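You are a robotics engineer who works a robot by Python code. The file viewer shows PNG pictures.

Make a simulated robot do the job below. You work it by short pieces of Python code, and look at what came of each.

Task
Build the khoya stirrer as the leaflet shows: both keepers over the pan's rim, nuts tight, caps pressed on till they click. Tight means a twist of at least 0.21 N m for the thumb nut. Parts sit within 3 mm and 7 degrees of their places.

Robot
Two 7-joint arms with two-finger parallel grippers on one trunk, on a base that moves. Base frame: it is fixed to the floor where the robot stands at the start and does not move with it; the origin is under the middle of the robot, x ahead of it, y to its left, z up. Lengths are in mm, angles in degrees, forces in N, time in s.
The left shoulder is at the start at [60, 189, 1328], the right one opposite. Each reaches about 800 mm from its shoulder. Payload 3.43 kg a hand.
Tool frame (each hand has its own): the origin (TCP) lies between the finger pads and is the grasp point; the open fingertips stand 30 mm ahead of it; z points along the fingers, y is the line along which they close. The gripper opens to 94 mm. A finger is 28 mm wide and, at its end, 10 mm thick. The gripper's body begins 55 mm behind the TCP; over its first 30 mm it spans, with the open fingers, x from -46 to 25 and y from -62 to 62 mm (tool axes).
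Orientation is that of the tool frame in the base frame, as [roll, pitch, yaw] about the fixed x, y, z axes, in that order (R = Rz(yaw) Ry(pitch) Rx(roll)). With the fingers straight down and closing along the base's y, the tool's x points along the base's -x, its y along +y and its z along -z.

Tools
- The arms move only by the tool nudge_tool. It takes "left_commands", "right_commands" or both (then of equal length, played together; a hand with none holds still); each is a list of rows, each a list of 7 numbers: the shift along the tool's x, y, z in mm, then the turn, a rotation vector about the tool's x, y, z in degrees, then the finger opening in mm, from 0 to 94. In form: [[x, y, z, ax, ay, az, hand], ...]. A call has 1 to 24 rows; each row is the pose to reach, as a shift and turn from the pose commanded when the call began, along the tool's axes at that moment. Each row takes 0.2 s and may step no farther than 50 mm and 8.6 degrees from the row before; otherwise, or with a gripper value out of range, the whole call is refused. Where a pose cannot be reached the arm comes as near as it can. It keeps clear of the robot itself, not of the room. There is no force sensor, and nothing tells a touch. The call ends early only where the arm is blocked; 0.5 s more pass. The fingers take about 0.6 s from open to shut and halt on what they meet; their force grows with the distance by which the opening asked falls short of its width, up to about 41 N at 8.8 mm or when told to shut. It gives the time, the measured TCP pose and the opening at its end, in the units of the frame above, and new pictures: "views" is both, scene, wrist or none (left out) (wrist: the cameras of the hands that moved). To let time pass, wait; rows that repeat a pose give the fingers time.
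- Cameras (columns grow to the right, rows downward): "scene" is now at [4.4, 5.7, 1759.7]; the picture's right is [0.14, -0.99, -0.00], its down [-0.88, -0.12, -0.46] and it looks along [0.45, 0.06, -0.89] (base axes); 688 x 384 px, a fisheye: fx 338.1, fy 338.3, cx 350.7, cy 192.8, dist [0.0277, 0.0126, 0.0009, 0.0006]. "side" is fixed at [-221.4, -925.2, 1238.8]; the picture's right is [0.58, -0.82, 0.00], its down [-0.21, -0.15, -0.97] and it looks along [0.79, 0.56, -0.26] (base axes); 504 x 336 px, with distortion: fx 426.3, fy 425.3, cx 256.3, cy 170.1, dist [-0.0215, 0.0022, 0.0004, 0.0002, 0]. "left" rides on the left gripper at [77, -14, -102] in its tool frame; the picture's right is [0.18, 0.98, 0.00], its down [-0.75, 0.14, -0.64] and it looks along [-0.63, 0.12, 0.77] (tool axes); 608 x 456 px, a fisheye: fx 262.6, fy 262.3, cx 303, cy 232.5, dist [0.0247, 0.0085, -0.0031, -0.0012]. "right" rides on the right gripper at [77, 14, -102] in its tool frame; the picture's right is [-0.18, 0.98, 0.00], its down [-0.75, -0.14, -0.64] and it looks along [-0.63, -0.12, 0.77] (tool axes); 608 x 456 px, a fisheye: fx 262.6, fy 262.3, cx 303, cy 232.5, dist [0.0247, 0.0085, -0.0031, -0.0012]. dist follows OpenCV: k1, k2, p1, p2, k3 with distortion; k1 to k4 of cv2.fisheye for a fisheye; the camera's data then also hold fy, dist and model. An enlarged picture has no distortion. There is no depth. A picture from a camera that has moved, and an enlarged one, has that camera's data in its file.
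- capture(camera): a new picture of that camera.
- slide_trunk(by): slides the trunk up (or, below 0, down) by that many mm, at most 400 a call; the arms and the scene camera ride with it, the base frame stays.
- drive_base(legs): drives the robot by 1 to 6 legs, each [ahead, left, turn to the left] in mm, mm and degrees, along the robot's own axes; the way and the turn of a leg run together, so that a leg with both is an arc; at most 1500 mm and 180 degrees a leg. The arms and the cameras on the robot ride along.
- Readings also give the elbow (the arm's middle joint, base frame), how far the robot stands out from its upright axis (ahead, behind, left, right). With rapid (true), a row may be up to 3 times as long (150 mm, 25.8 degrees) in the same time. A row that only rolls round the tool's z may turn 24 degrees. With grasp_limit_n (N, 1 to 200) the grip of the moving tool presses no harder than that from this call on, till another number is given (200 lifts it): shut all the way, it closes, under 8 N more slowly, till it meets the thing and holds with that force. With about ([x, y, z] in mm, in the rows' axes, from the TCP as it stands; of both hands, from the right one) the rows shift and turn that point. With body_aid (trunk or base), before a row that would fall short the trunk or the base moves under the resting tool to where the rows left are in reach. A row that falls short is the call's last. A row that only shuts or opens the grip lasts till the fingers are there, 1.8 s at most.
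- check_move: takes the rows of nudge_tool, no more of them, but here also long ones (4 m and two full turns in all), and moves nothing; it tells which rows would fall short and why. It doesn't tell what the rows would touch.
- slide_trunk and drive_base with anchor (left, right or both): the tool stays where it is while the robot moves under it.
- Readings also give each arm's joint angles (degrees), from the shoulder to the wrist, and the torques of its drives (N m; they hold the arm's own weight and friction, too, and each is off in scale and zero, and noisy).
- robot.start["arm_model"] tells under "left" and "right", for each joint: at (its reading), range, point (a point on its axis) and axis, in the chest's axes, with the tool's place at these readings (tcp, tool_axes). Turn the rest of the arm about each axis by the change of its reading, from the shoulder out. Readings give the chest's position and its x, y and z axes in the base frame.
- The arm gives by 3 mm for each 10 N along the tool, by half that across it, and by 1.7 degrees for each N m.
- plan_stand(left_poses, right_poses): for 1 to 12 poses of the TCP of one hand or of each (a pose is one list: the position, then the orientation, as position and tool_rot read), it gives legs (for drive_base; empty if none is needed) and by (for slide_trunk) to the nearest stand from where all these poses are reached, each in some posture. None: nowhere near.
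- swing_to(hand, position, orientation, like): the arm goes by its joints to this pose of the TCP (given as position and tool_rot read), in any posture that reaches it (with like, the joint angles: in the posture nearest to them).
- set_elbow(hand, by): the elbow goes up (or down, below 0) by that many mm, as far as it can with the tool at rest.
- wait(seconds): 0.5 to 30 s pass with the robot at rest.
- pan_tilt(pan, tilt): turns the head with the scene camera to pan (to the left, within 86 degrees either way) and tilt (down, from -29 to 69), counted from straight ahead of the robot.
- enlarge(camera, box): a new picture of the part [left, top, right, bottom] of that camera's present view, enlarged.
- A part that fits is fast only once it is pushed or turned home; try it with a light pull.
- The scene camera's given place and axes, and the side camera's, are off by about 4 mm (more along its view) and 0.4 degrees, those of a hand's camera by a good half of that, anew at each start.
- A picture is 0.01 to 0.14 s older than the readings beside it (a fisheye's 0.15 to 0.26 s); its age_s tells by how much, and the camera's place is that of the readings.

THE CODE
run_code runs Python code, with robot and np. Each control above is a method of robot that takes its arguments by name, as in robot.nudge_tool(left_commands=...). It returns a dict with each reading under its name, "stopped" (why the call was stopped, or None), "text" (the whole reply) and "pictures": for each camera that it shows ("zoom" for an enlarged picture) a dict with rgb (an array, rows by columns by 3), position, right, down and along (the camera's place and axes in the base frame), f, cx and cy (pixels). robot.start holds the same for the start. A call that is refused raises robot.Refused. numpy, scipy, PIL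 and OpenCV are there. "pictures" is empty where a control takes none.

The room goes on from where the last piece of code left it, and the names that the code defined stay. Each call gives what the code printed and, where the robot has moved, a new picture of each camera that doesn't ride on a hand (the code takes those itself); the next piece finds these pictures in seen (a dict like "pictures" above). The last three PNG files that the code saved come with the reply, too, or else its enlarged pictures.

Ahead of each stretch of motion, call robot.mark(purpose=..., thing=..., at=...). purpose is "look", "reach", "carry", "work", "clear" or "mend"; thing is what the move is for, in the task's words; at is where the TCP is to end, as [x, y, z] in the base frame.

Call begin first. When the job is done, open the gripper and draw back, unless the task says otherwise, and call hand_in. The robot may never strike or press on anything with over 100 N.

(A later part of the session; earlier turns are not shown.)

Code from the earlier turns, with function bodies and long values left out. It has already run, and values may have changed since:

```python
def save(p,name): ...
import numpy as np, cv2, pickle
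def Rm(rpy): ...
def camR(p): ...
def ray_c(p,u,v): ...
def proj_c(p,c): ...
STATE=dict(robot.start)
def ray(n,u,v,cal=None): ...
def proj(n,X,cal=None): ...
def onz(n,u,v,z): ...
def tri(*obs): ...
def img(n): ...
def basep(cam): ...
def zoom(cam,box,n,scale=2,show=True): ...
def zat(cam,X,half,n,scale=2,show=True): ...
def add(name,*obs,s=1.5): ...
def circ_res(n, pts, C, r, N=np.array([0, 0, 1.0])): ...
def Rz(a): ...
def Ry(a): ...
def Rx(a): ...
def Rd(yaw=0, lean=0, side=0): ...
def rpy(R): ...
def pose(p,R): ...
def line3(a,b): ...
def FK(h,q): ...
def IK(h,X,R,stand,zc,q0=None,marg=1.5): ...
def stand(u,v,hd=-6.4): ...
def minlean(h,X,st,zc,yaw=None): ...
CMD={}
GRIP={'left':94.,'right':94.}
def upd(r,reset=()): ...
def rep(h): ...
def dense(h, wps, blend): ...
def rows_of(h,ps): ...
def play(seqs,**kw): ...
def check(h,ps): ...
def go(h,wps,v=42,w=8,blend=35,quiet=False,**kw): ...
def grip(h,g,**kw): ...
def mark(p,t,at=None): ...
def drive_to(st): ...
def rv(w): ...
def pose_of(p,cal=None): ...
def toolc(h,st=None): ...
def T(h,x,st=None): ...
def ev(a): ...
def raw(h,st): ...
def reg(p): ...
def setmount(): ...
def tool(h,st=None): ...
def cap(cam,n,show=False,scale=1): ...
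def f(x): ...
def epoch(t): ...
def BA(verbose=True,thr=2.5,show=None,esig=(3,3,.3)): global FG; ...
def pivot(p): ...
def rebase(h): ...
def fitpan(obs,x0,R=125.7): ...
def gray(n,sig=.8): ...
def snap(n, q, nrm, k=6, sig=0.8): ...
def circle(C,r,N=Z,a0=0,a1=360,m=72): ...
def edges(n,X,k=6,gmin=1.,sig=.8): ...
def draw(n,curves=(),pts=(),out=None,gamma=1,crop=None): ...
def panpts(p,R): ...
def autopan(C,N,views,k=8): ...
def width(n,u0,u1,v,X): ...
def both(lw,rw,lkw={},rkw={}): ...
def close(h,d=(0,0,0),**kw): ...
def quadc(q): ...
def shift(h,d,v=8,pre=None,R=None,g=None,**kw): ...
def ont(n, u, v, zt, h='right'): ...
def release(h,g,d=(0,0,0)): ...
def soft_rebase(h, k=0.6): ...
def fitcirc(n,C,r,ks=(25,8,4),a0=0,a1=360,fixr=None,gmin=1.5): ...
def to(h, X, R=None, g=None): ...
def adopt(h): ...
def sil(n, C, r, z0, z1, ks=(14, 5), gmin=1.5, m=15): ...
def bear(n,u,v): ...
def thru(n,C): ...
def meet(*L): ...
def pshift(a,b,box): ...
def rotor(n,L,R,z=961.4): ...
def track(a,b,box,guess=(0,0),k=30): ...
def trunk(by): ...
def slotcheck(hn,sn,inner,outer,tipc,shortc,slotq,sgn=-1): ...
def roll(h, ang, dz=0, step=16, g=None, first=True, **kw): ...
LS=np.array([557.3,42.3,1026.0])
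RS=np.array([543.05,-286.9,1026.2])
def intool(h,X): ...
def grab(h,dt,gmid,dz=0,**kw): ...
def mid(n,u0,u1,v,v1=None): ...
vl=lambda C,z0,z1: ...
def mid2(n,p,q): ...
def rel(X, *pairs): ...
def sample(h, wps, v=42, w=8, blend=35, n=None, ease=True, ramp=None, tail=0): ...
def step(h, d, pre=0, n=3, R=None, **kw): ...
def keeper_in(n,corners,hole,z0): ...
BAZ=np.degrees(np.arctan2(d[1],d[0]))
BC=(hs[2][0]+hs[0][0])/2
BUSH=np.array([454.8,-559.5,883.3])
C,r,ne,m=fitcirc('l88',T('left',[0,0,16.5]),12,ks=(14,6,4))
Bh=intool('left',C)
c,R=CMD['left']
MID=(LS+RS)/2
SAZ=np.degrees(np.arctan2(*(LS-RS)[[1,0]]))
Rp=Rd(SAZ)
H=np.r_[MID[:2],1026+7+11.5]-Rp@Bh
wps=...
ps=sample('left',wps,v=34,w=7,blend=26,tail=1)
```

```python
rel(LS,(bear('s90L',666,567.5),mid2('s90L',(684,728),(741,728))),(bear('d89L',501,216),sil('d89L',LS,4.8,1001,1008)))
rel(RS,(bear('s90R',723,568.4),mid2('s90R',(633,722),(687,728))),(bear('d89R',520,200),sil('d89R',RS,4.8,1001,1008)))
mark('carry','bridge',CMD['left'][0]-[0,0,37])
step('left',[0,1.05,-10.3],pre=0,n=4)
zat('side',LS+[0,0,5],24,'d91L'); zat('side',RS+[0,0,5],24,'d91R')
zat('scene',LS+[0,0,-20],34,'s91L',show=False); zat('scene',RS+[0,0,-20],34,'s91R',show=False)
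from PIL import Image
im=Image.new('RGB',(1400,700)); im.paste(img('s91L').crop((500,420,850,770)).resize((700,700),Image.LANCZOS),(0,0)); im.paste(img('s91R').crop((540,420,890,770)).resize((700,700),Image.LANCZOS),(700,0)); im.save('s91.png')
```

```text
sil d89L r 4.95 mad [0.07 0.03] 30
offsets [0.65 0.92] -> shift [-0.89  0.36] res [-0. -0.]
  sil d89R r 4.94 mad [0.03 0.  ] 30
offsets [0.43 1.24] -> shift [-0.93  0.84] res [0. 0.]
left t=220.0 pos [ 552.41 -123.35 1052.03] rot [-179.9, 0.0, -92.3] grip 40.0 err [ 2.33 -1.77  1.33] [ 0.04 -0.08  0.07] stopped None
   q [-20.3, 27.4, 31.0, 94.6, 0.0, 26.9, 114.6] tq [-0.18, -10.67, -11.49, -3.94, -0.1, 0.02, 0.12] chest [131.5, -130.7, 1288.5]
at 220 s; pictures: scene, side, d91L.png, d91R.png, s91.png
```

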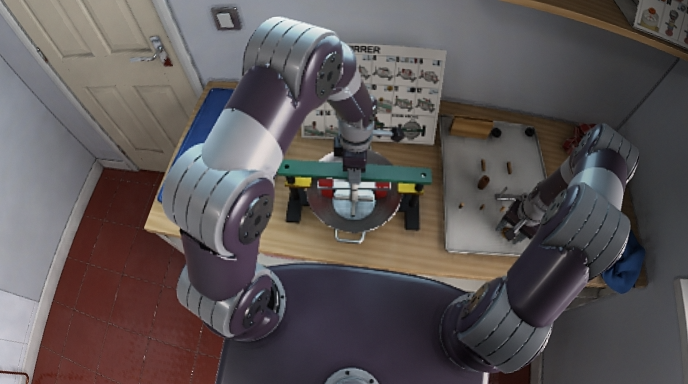

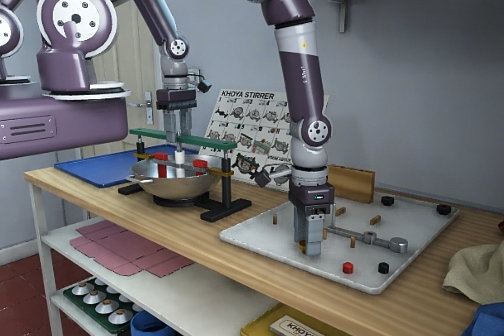

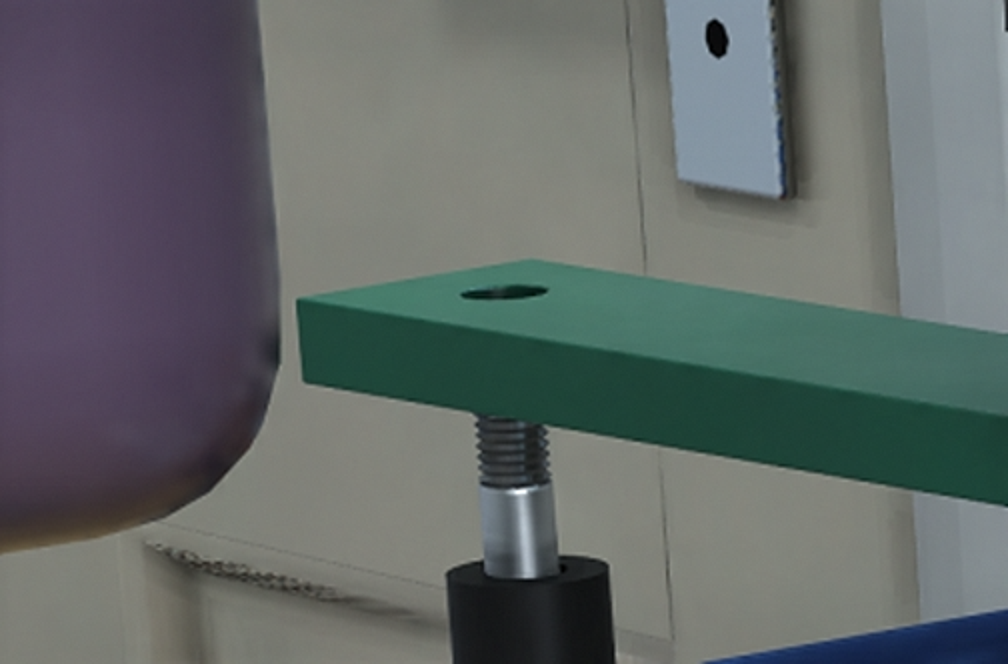

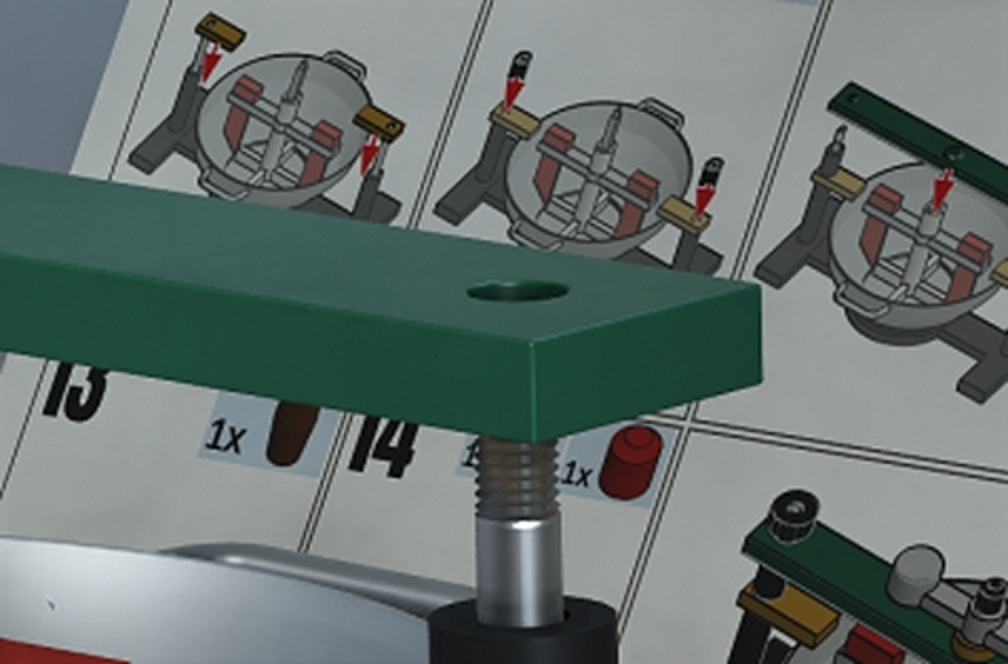

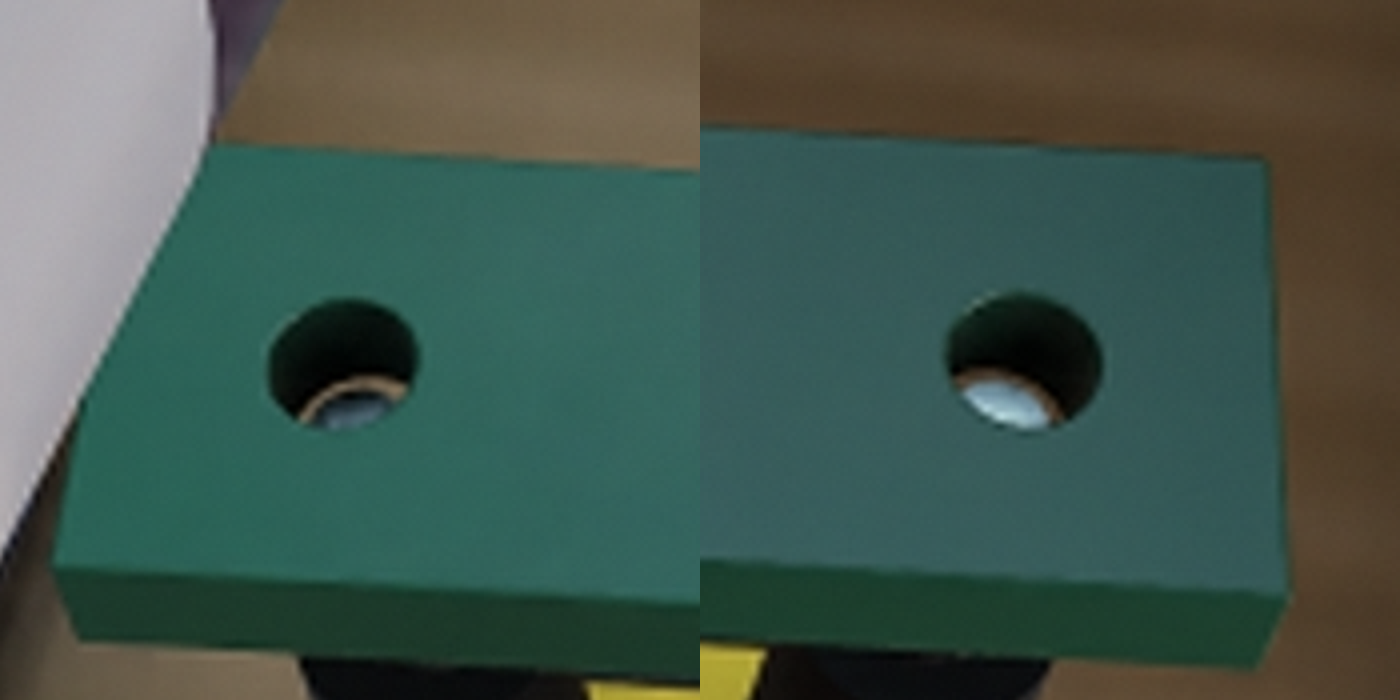

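```python
step('left',[-0.4,0.4,-10],pre=0,n=4)
zat('side',LS+[0,0,-5],24,'d92L'); zat('side',RS+[0,0,-5],24,'d92R')
```

```text
left t=221.1 pos [ 551.06 -120.95 1042.04] rot [-179.9, 0.0, -92.3] grip 40.0 err [1.38 0.22 1.34] [-0.02 -0.13  0.04] stopped None
   q [-20.1, 28.5, 31.7, 94.2, 0.0, 25.4, 114.3] tq [0.39, -10.94, -10.82, -3.45, -0.34, 0.02, 0.17] chest [131.5, -131.0, 1288.5]
at 221 s; pictures: scene, side, d92L.png, d92R.png
```

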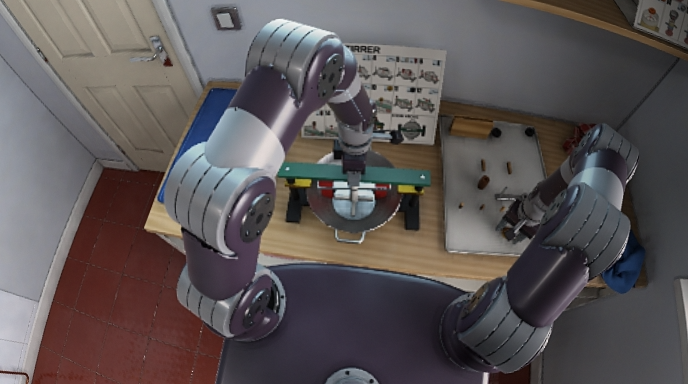

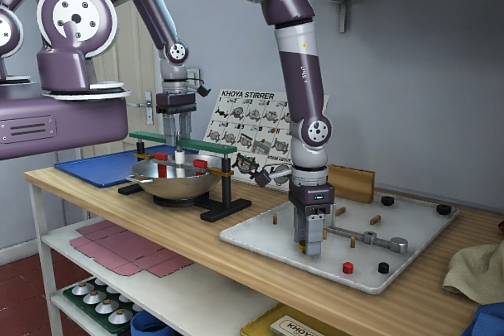

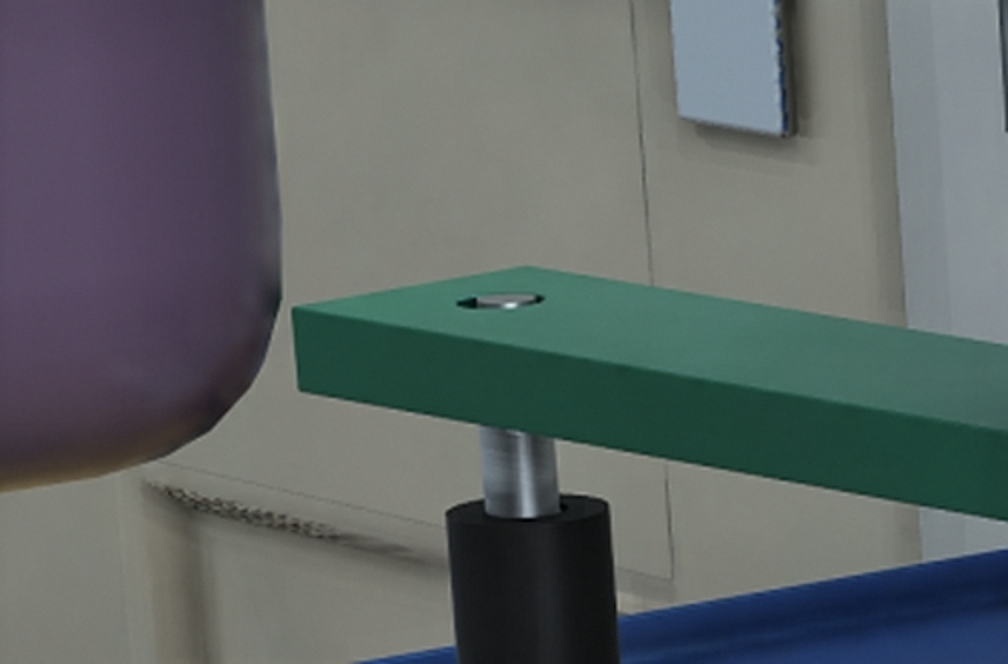

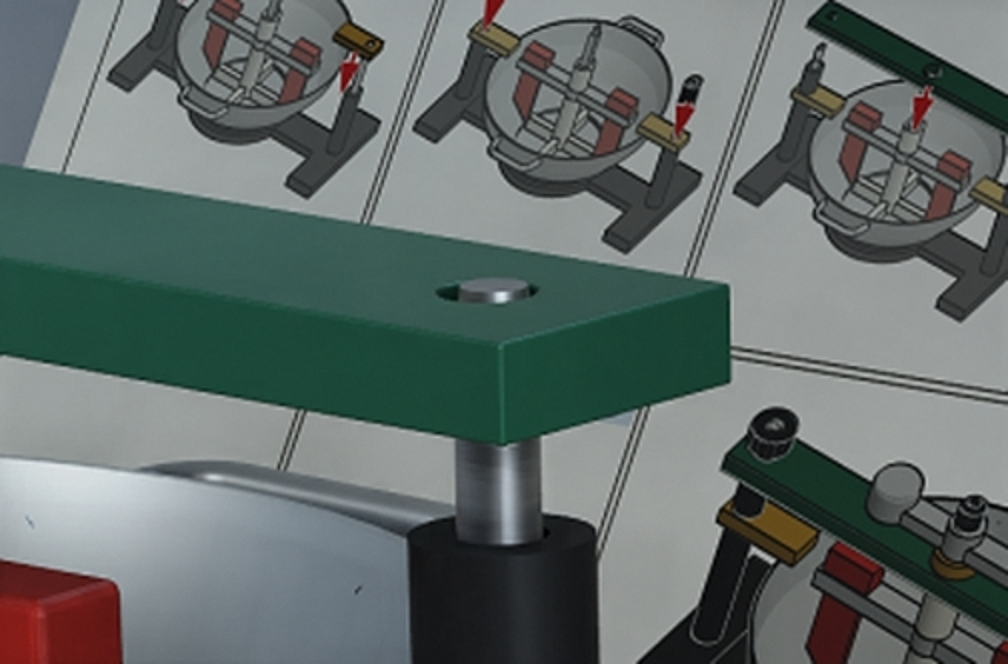

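```python
step('left',[0.4,-0.4,-16.6],pre=-2,n=4)
zat('side',LS+[0,0,-15],24,'d93L'); zat('side',RS+[0,0,-15],24,'d93R'); zat('left',MID+[0,0,0],70,'l93')
```

```text
left t=222.2 pos [ 550.93 -121.69 1024.62] rot [180.0, 0.0, -92.3] grip 40.0 err [ 0.85 -0.12  0.52] [0.01 0.07 0.01] stopped None
   q [-20.2, 31.0, 32.4, 92.8, 0.0, 23.6, 114.3] tq [0.26, -10.62, -10.89, -3.64, 0.01, -0.09, 0.05] chest [131.5, -130.7, 1288.5]
at 222 s; pictures: scene, side, d93L.png, d93R.png, l93.png
```

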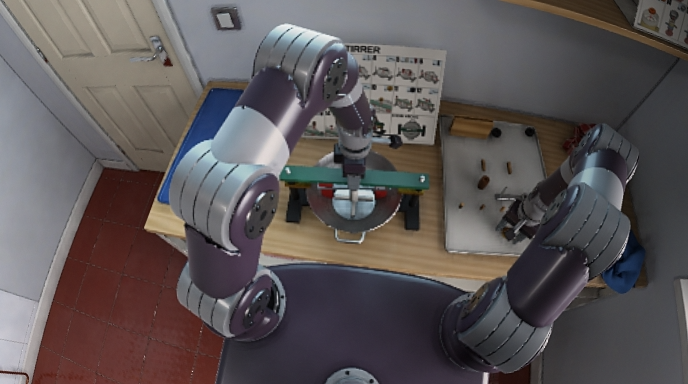

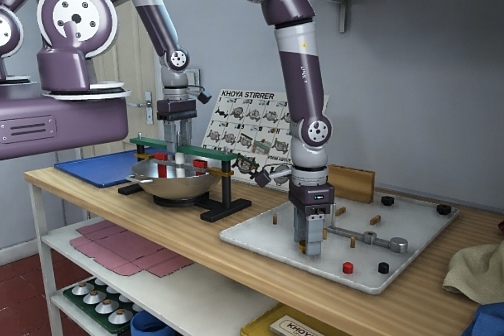

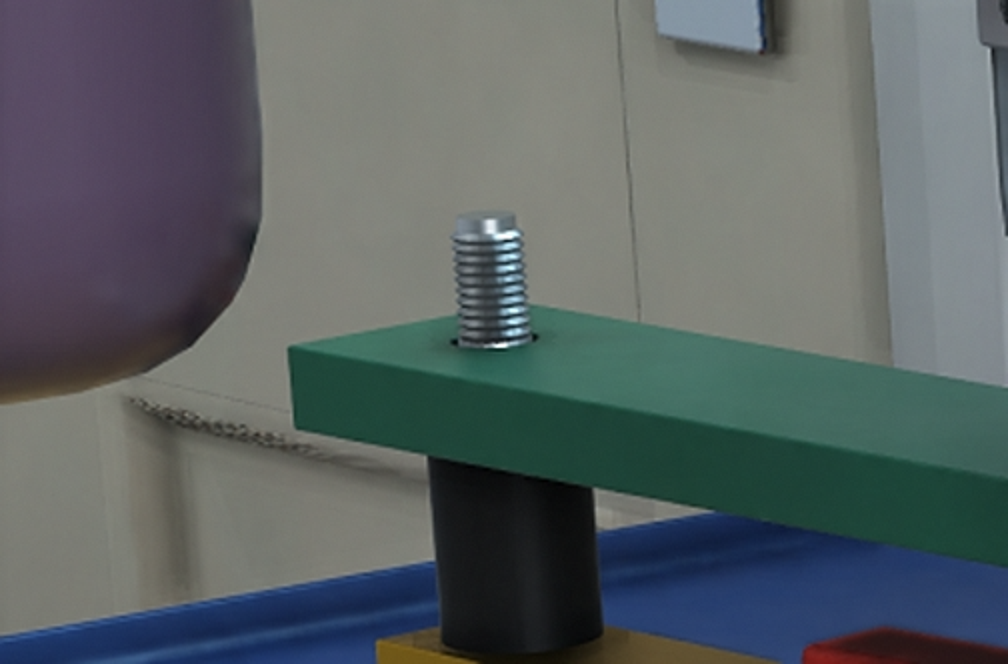

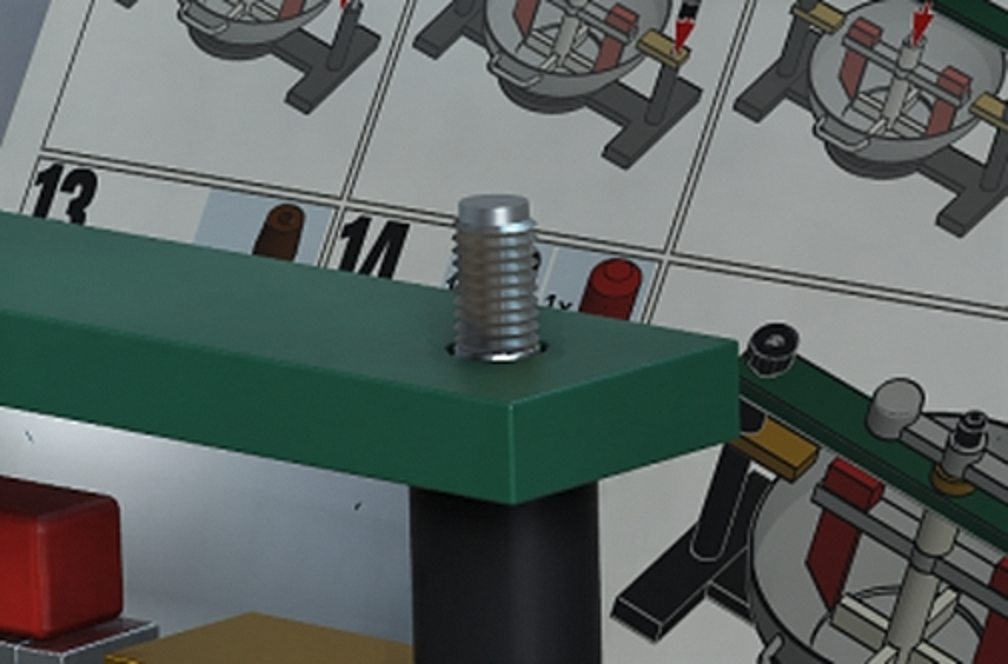

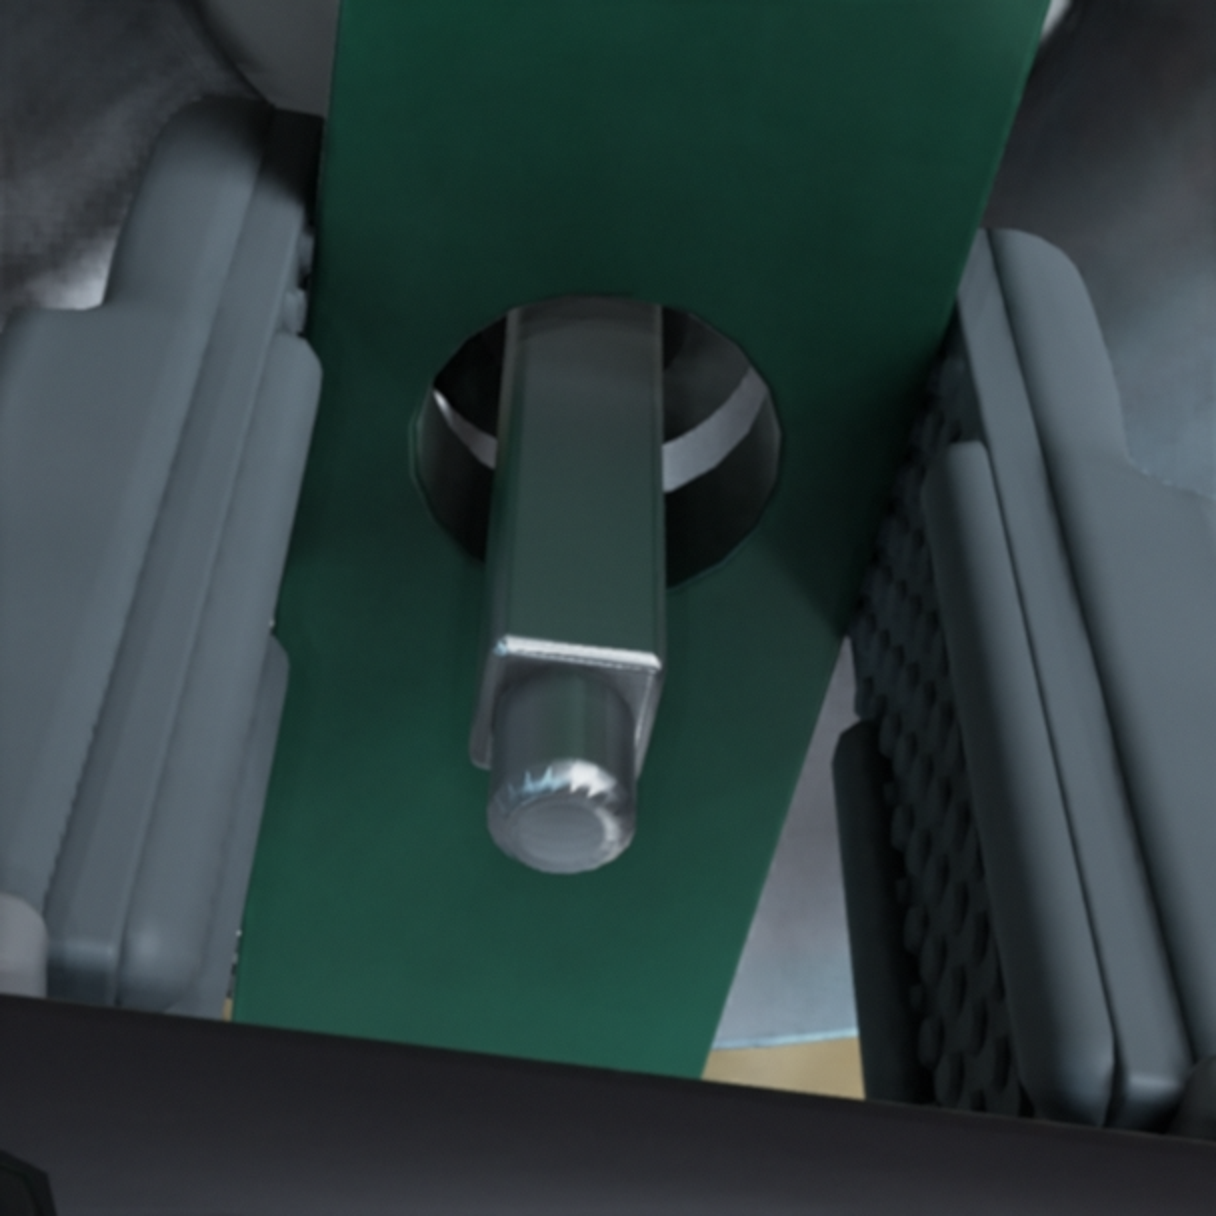

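```python
c,R=CMD['left']
mark('clear','bridge',[580,290,1100])
release('left',56)
mark('reach','bush',CMD['right'][0])
cr,Rr=CMD['right']; cr=cr+Rr@np.array([-1.2,-0.3,0])+[0,0,-0.6]
play({'right':[(cr,Rr,46),(cr,Rr,41),(cr,Rr,0)]}); rep('right')
zat('right',BUSH,80,'r94'); zat('side',BUSH,30,'d94')
C,r,ne,m=fitcirc('r94',T('right',[0,0,21.2]),7.65,ks=(14,8,4)); print(C,r,m,intool('right',C))
Bh=intool('right',C)
print({k:STATE[k] for k in STATE if 'out' in k or 'reach' in k or 'stand' in k}); print(list(STATE))
```

```text
right t=223.9 pos [ 456.16 -559.27  904.55] rot [179.7, -0.2, 140.2] grip 31.9 err [0.64 1.23 0.35] [0.32 0.12 0.21] stopped None
   q [33.0, 50.0, 35.7, 82.6, 0.8, 11.8, -0.5] tq [1.51, -15.23, -6.48, -2.04, 0.01, -0.11, -0.08] chest [131.2, -130.7, 1288.5]
[ 456.78 -559.85  883.35] 7.692589689011856 0.2412492648351311 [-0.96 -0.12 21.19]
{'stands out': [470.0, 247.0, 272.0, 445.0], "left joints allow a turn about the tool's z of": [280.0, -50.0], "right joints allow a turn about the tool's z of": [170.0, -170.0]}
['stopped', 'text', 'time', 'left_position', 'left_tool_rot', 'left_grip_width', 'left_joint angles', 'left_joint torques', 'left_elbow', 'right_position', 'right_tool_rot', 'right_grip_width', 'right_joint angles', 'right_joint torques', 'right_elbow', 'trunk travel left (down, up)', 'robot x, y, heading', 'stands out', 'chest position', 'chest axes', 'head pan, tilt', 'pictures', 'arm_model', "left joints allow a turn about the tool's z of", "right joints allow a turn about the tool's z of"]
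at 224 s; pictures: scene, side, r94.png, d94.png
```

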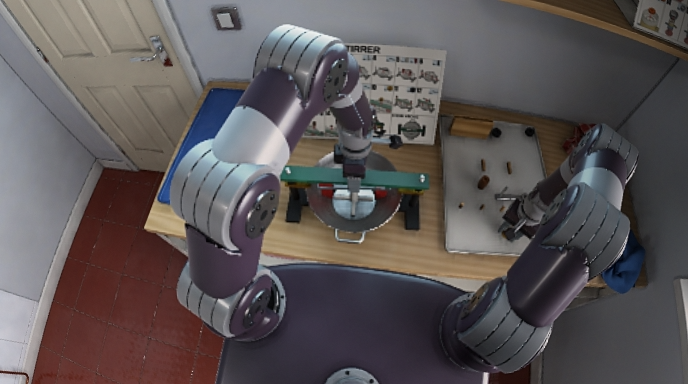

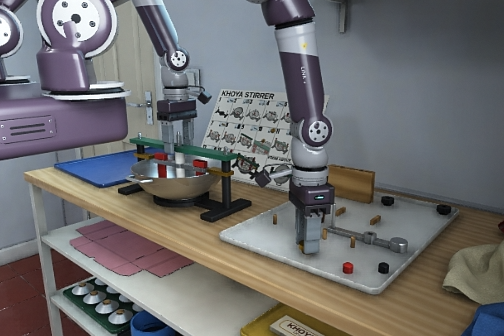

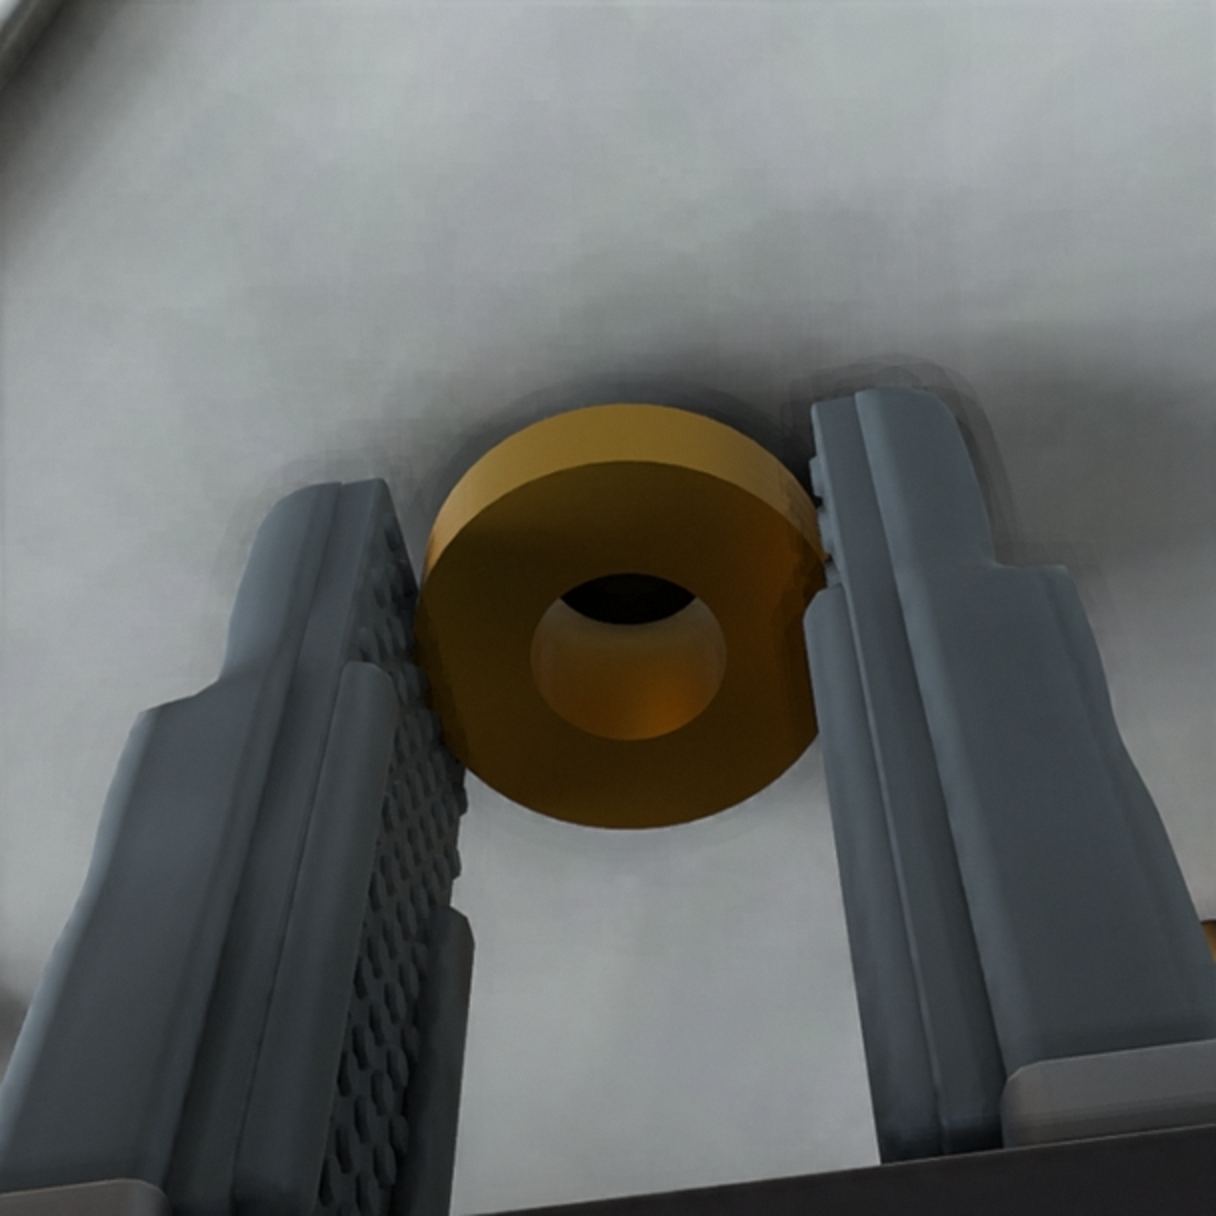

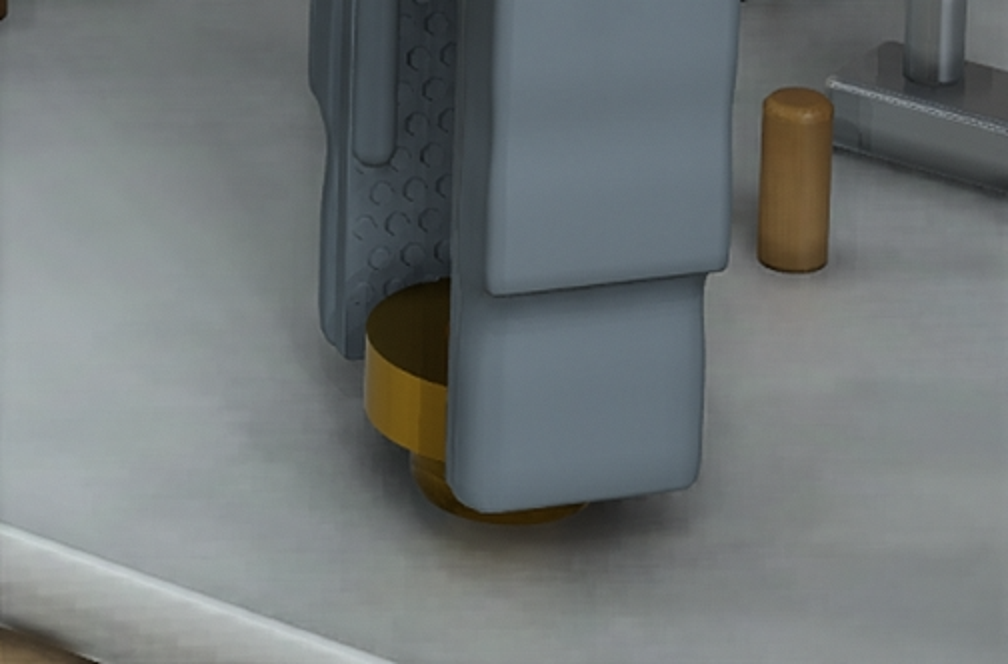

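```python
soft_rebase('right',.6); soft_rebase('left',.6)
c,R=CMD['left']; cr,Rr=CMD['right']
SHF=np.array([551.6,-121.7,1045.2])
Bb=Bh+[0,0,19]
H=SHF+[0,0,3]-Rr@Bb
lw=[(c+[0,3,72],R,56),(np.array([575,40,1110]),Rd(40),54),(np.array([600,190,1115]),Rd(-12),50)]
rw=[(cr+[0,2,75],Rr,0),(np.array([500,-360,1085]),Rr,0),(H+[-3,-8,30],Rr,0),(H,Rr,0)]
a=sample('left',lw,v=40,w=8,blend=25,ramp=2); b=sample('right',rw,v=40,blend=28,tail=1); print(len(a),len(b))
a+=[a[-1]]*(len(b)-len(a))
print(check('left',a)['text'],check('right',b)['text'])
for p,q in zip(a,b): print(np.round(p[0]),np.round(q[0]+q[1]@Bb))
mark('carry','bush',H)
play({'left':a,'right':b}); rep('right')
zat('scene',SHF+[0,0,-20],36,'s95'); zat('right',SHF+[0,0,-10],70,'r95'); zat('side',SHF+[0,0,-10],26,'d95')
```

```text
17 19
every row is in reach right hand would fall short: row 13, 14, 15, 16, 17, 18, 19 (row 13: the arm would meet the other arm; short by 21.0 mm and 0.0 degrees; no clear posture reaches the last pose from here; it does with the base 71.0 mm ahead and 71.0 to the left; with body_aid the robot looks for a place from which the rows are in reach)
[ 551. -121. 1034.] [ 456. -560.  874.]
[ 551. -120. 1062.] [ 456. -560.  900.]
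[ 552. -110. 1093.] [ 458. -551.  938.]
[ 556.  -89. 1099.] [ 465. -519.  960.]
[ 559.  -63. 1101.] [ 473. -485.  978.]
[ 563.  -38. 1103.] [ 480. -451.  996.]
[ 567.  -13. 1105.] [ 488. -417. 1015.]
[ 571.   12. 1108.] [ 496. -382. 1033.]
[ 575.   38. 1110.] [ 504. -346. 1046.]
[ 578.   60. 1111.] [ 512. -307. 1052.]
[ 582.   81. 1111.] [ 520. -269. 1058.]
[ 586.  103. 1112.] [ 528. -231. 1064.]
[ 589.  125. 1113.] [ 536. -193. 1069.]
[ 593.  146. 1114.] [ 544. -154. 1075.]
[ 596.  168. 1114.] [ 549. -129. 1071.]
[ 599.  185. 1115.] [ 551. -124. 1056.]
[ 600.  190. 1115.] [ 551. -122. 1050.]
[ 600.  190. 1115.] [ 552. -122. 1048.]
[ 600.  190. 1115.] [ 552. -122. 1048.]
right t=228.5 pos [ 551.2  -121.36 1088.29] rot [179.8, -0.2, 140.2] grip 31.9 err [ 0.21 -0.23 -0.11] [-0.07  0.02  0.17] stopped None
   q [-34.2, 32.4, 23.4, 85.5, 0.4, 38.6, 67.2] tq [1.25, -15.42, -8.69, -4.29, -0.03, -0.07, -0.01] chest [129.1, -127.8, 1288.2]
at 229 s; pictures: scene, side, s95.png, r95.png, d95.png
```

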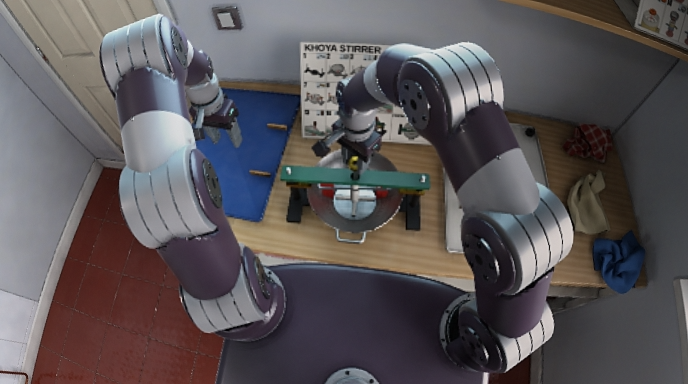

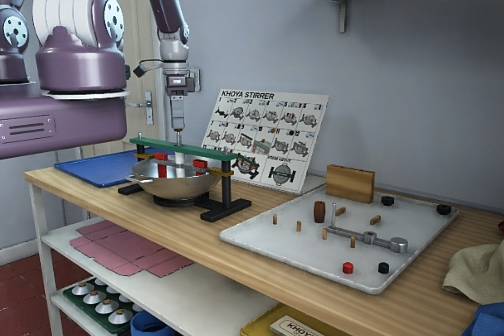

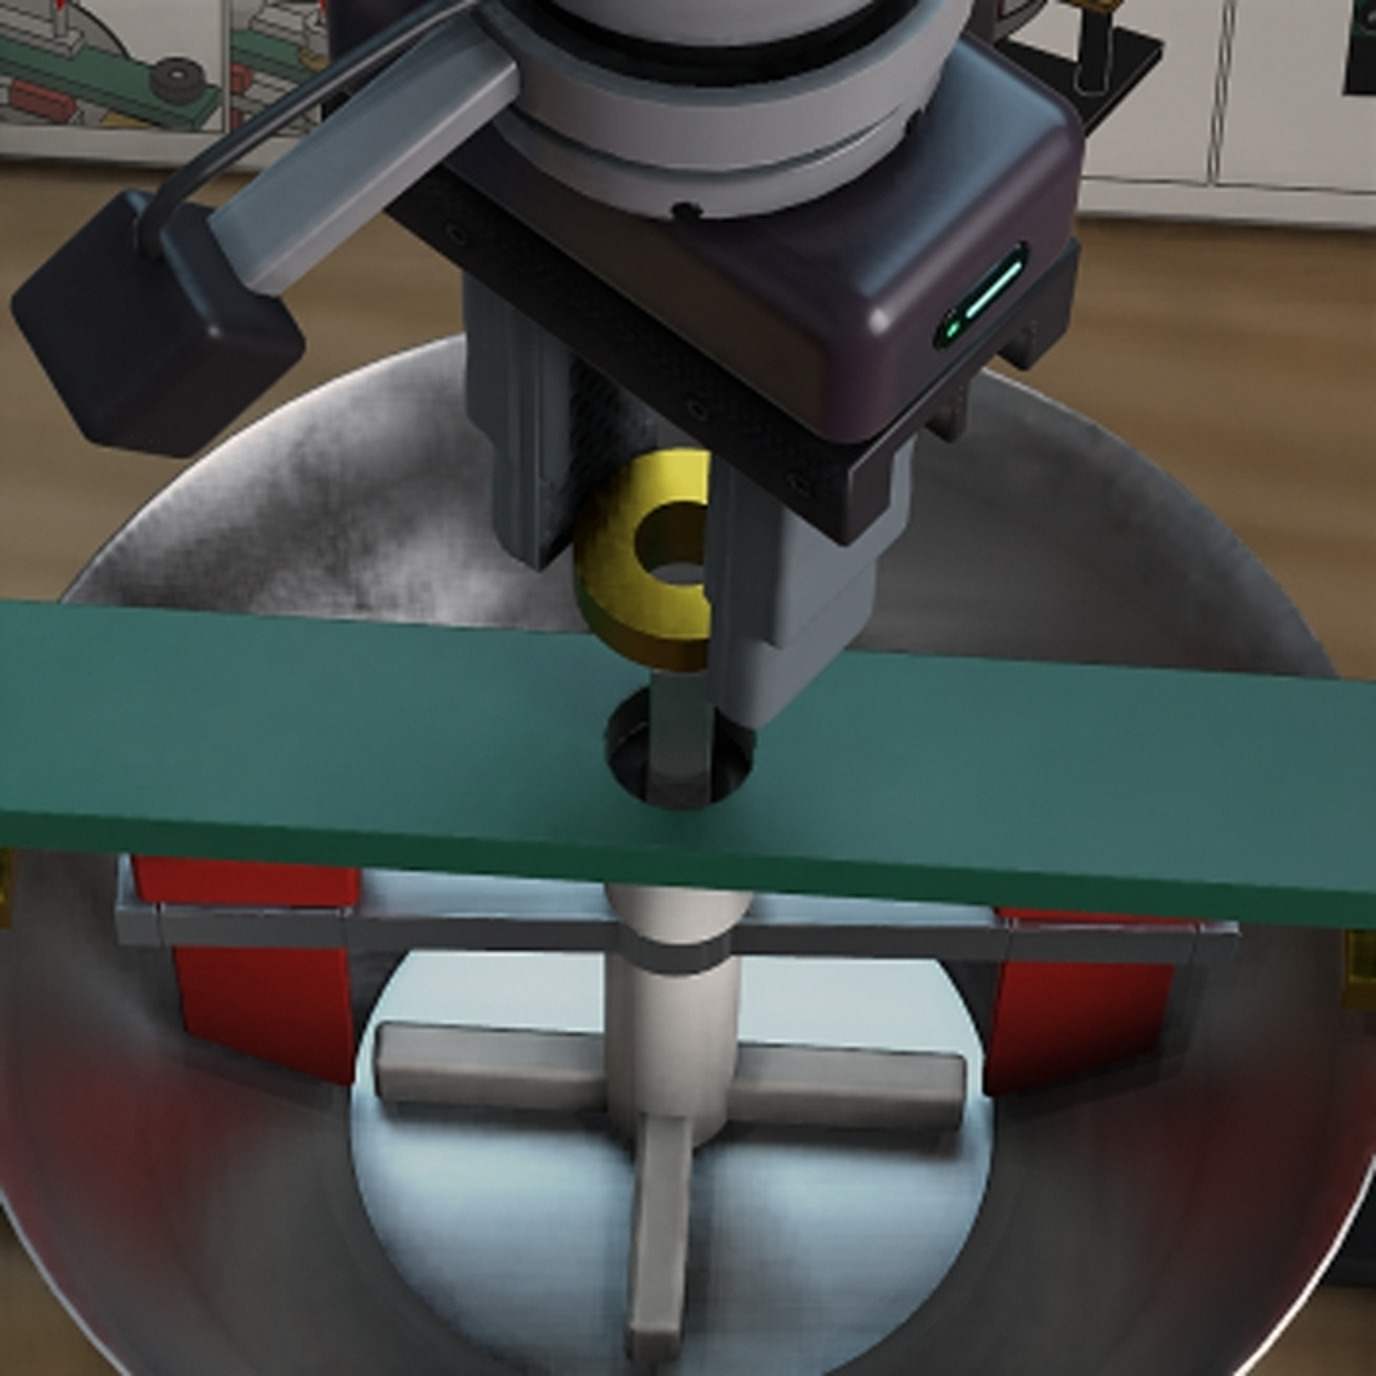

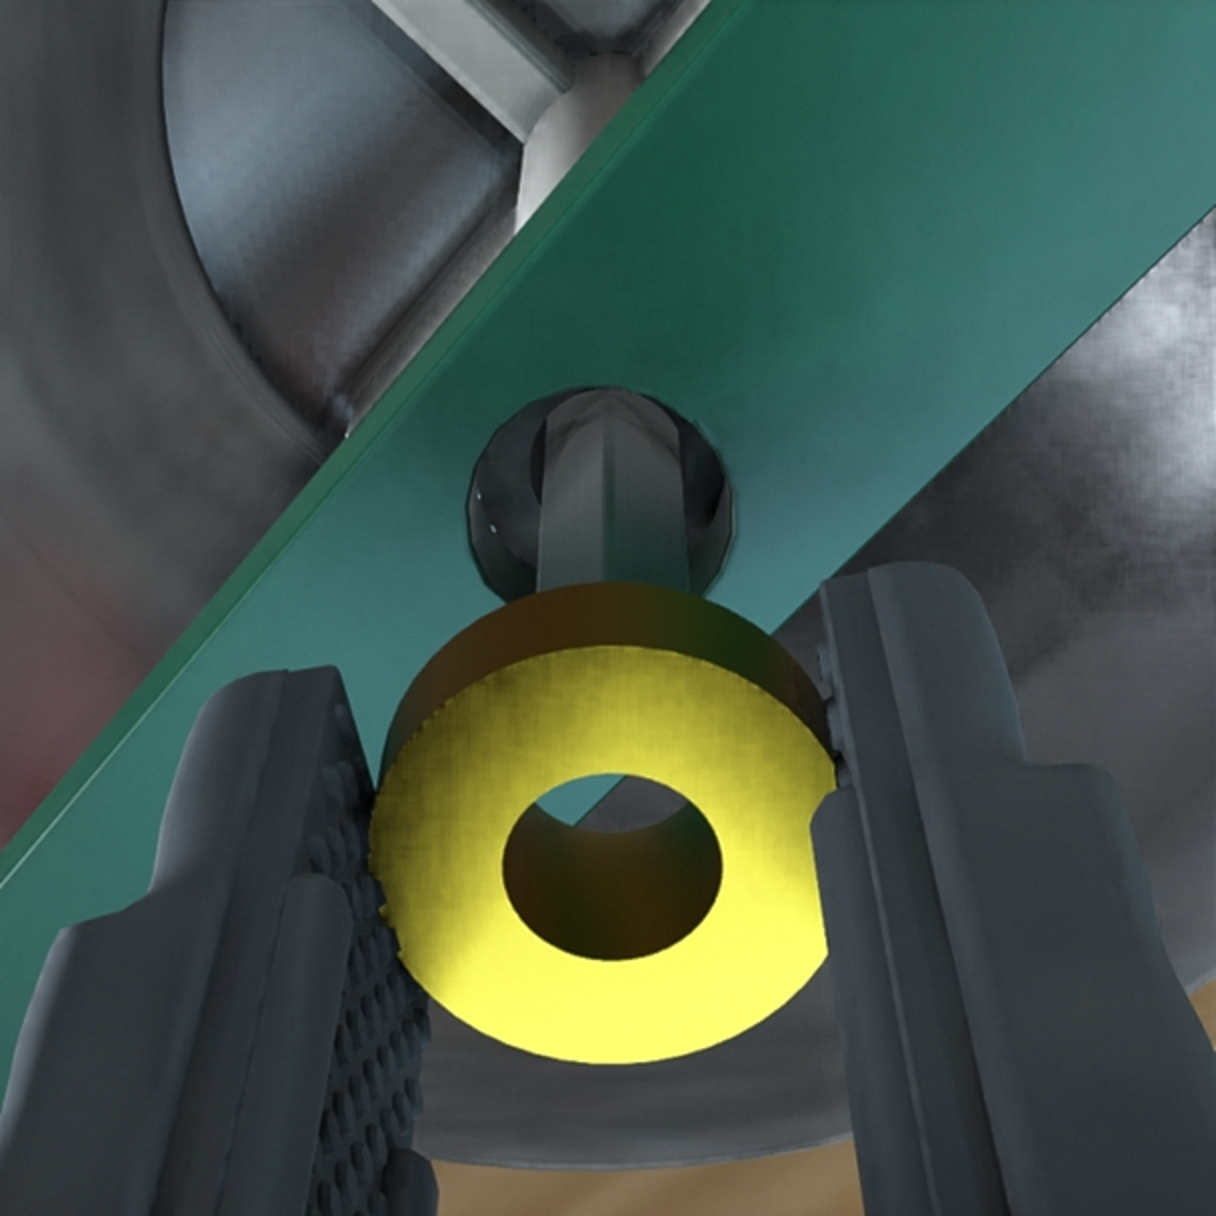

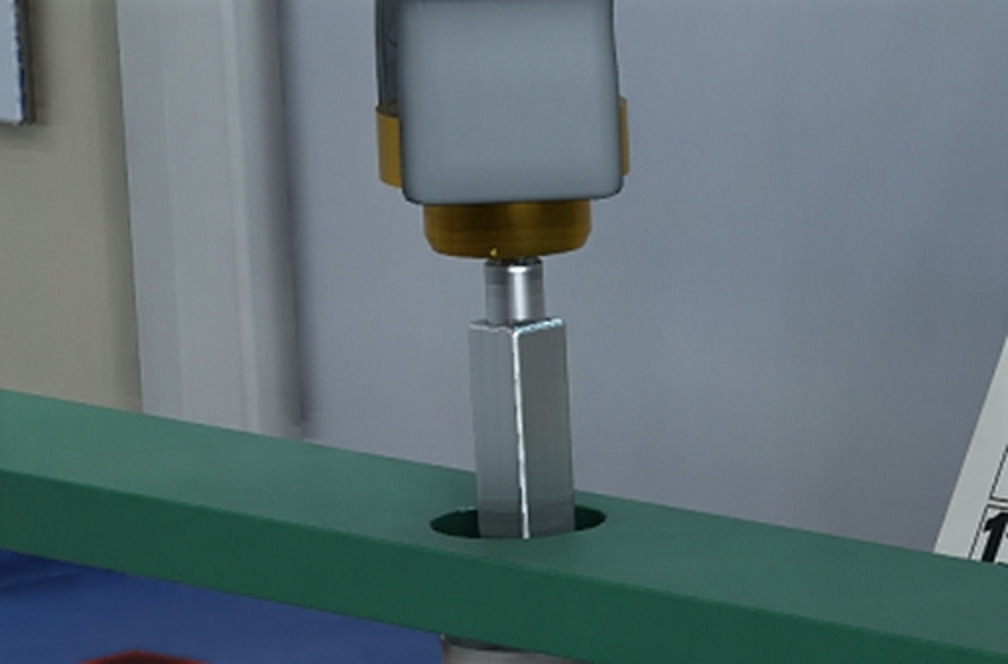

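```python
import inspect
print(tool('right')[0], CMD['right'][0], GRIP)
```

```text
[ 551.2  -121.36 1088.29] [ 550.99 -121.13 1088.4 ] {'left': np.float64(50.0), 'right': np.float64(0.0)}
at 229 s; pictures: none, as the robot has not moved
```

```python
mark('carry','brass bush',[550.3,-121.8,1041.5])
print(T('right',Bb))
ok=step('right',[0.3,0,-34],n=5)
print(T('right',Bb))
cap('side','s96'); zat('side',[551,-122,1020],26,'d96')
cap('right','r96f'); zat('right',[551,-122,1015],70,'r96')
```

```text
[ 551.8  -121.98 1048.09]
right t=230.0 pos [ 551.73 -120.29 1053.24] rot [179.8, -0.2, 140.2] grip 31.9 err [ 0.44  0.84 -1.15] [0.08 0.11 0.17] stopped None
   q [-34.2, 36.4, 25.1, 83.9, 0.4, 34.5, 67.2] tq [1.03, -15.18, -8.51, -4.0, -0.08, -0.02, -0.02] chest [129.2, -127.7, 1288.2]
[ 552.26 -120.8  1013.04]
at 230 s; pictures: scene, side, d96.png, r96.png
```

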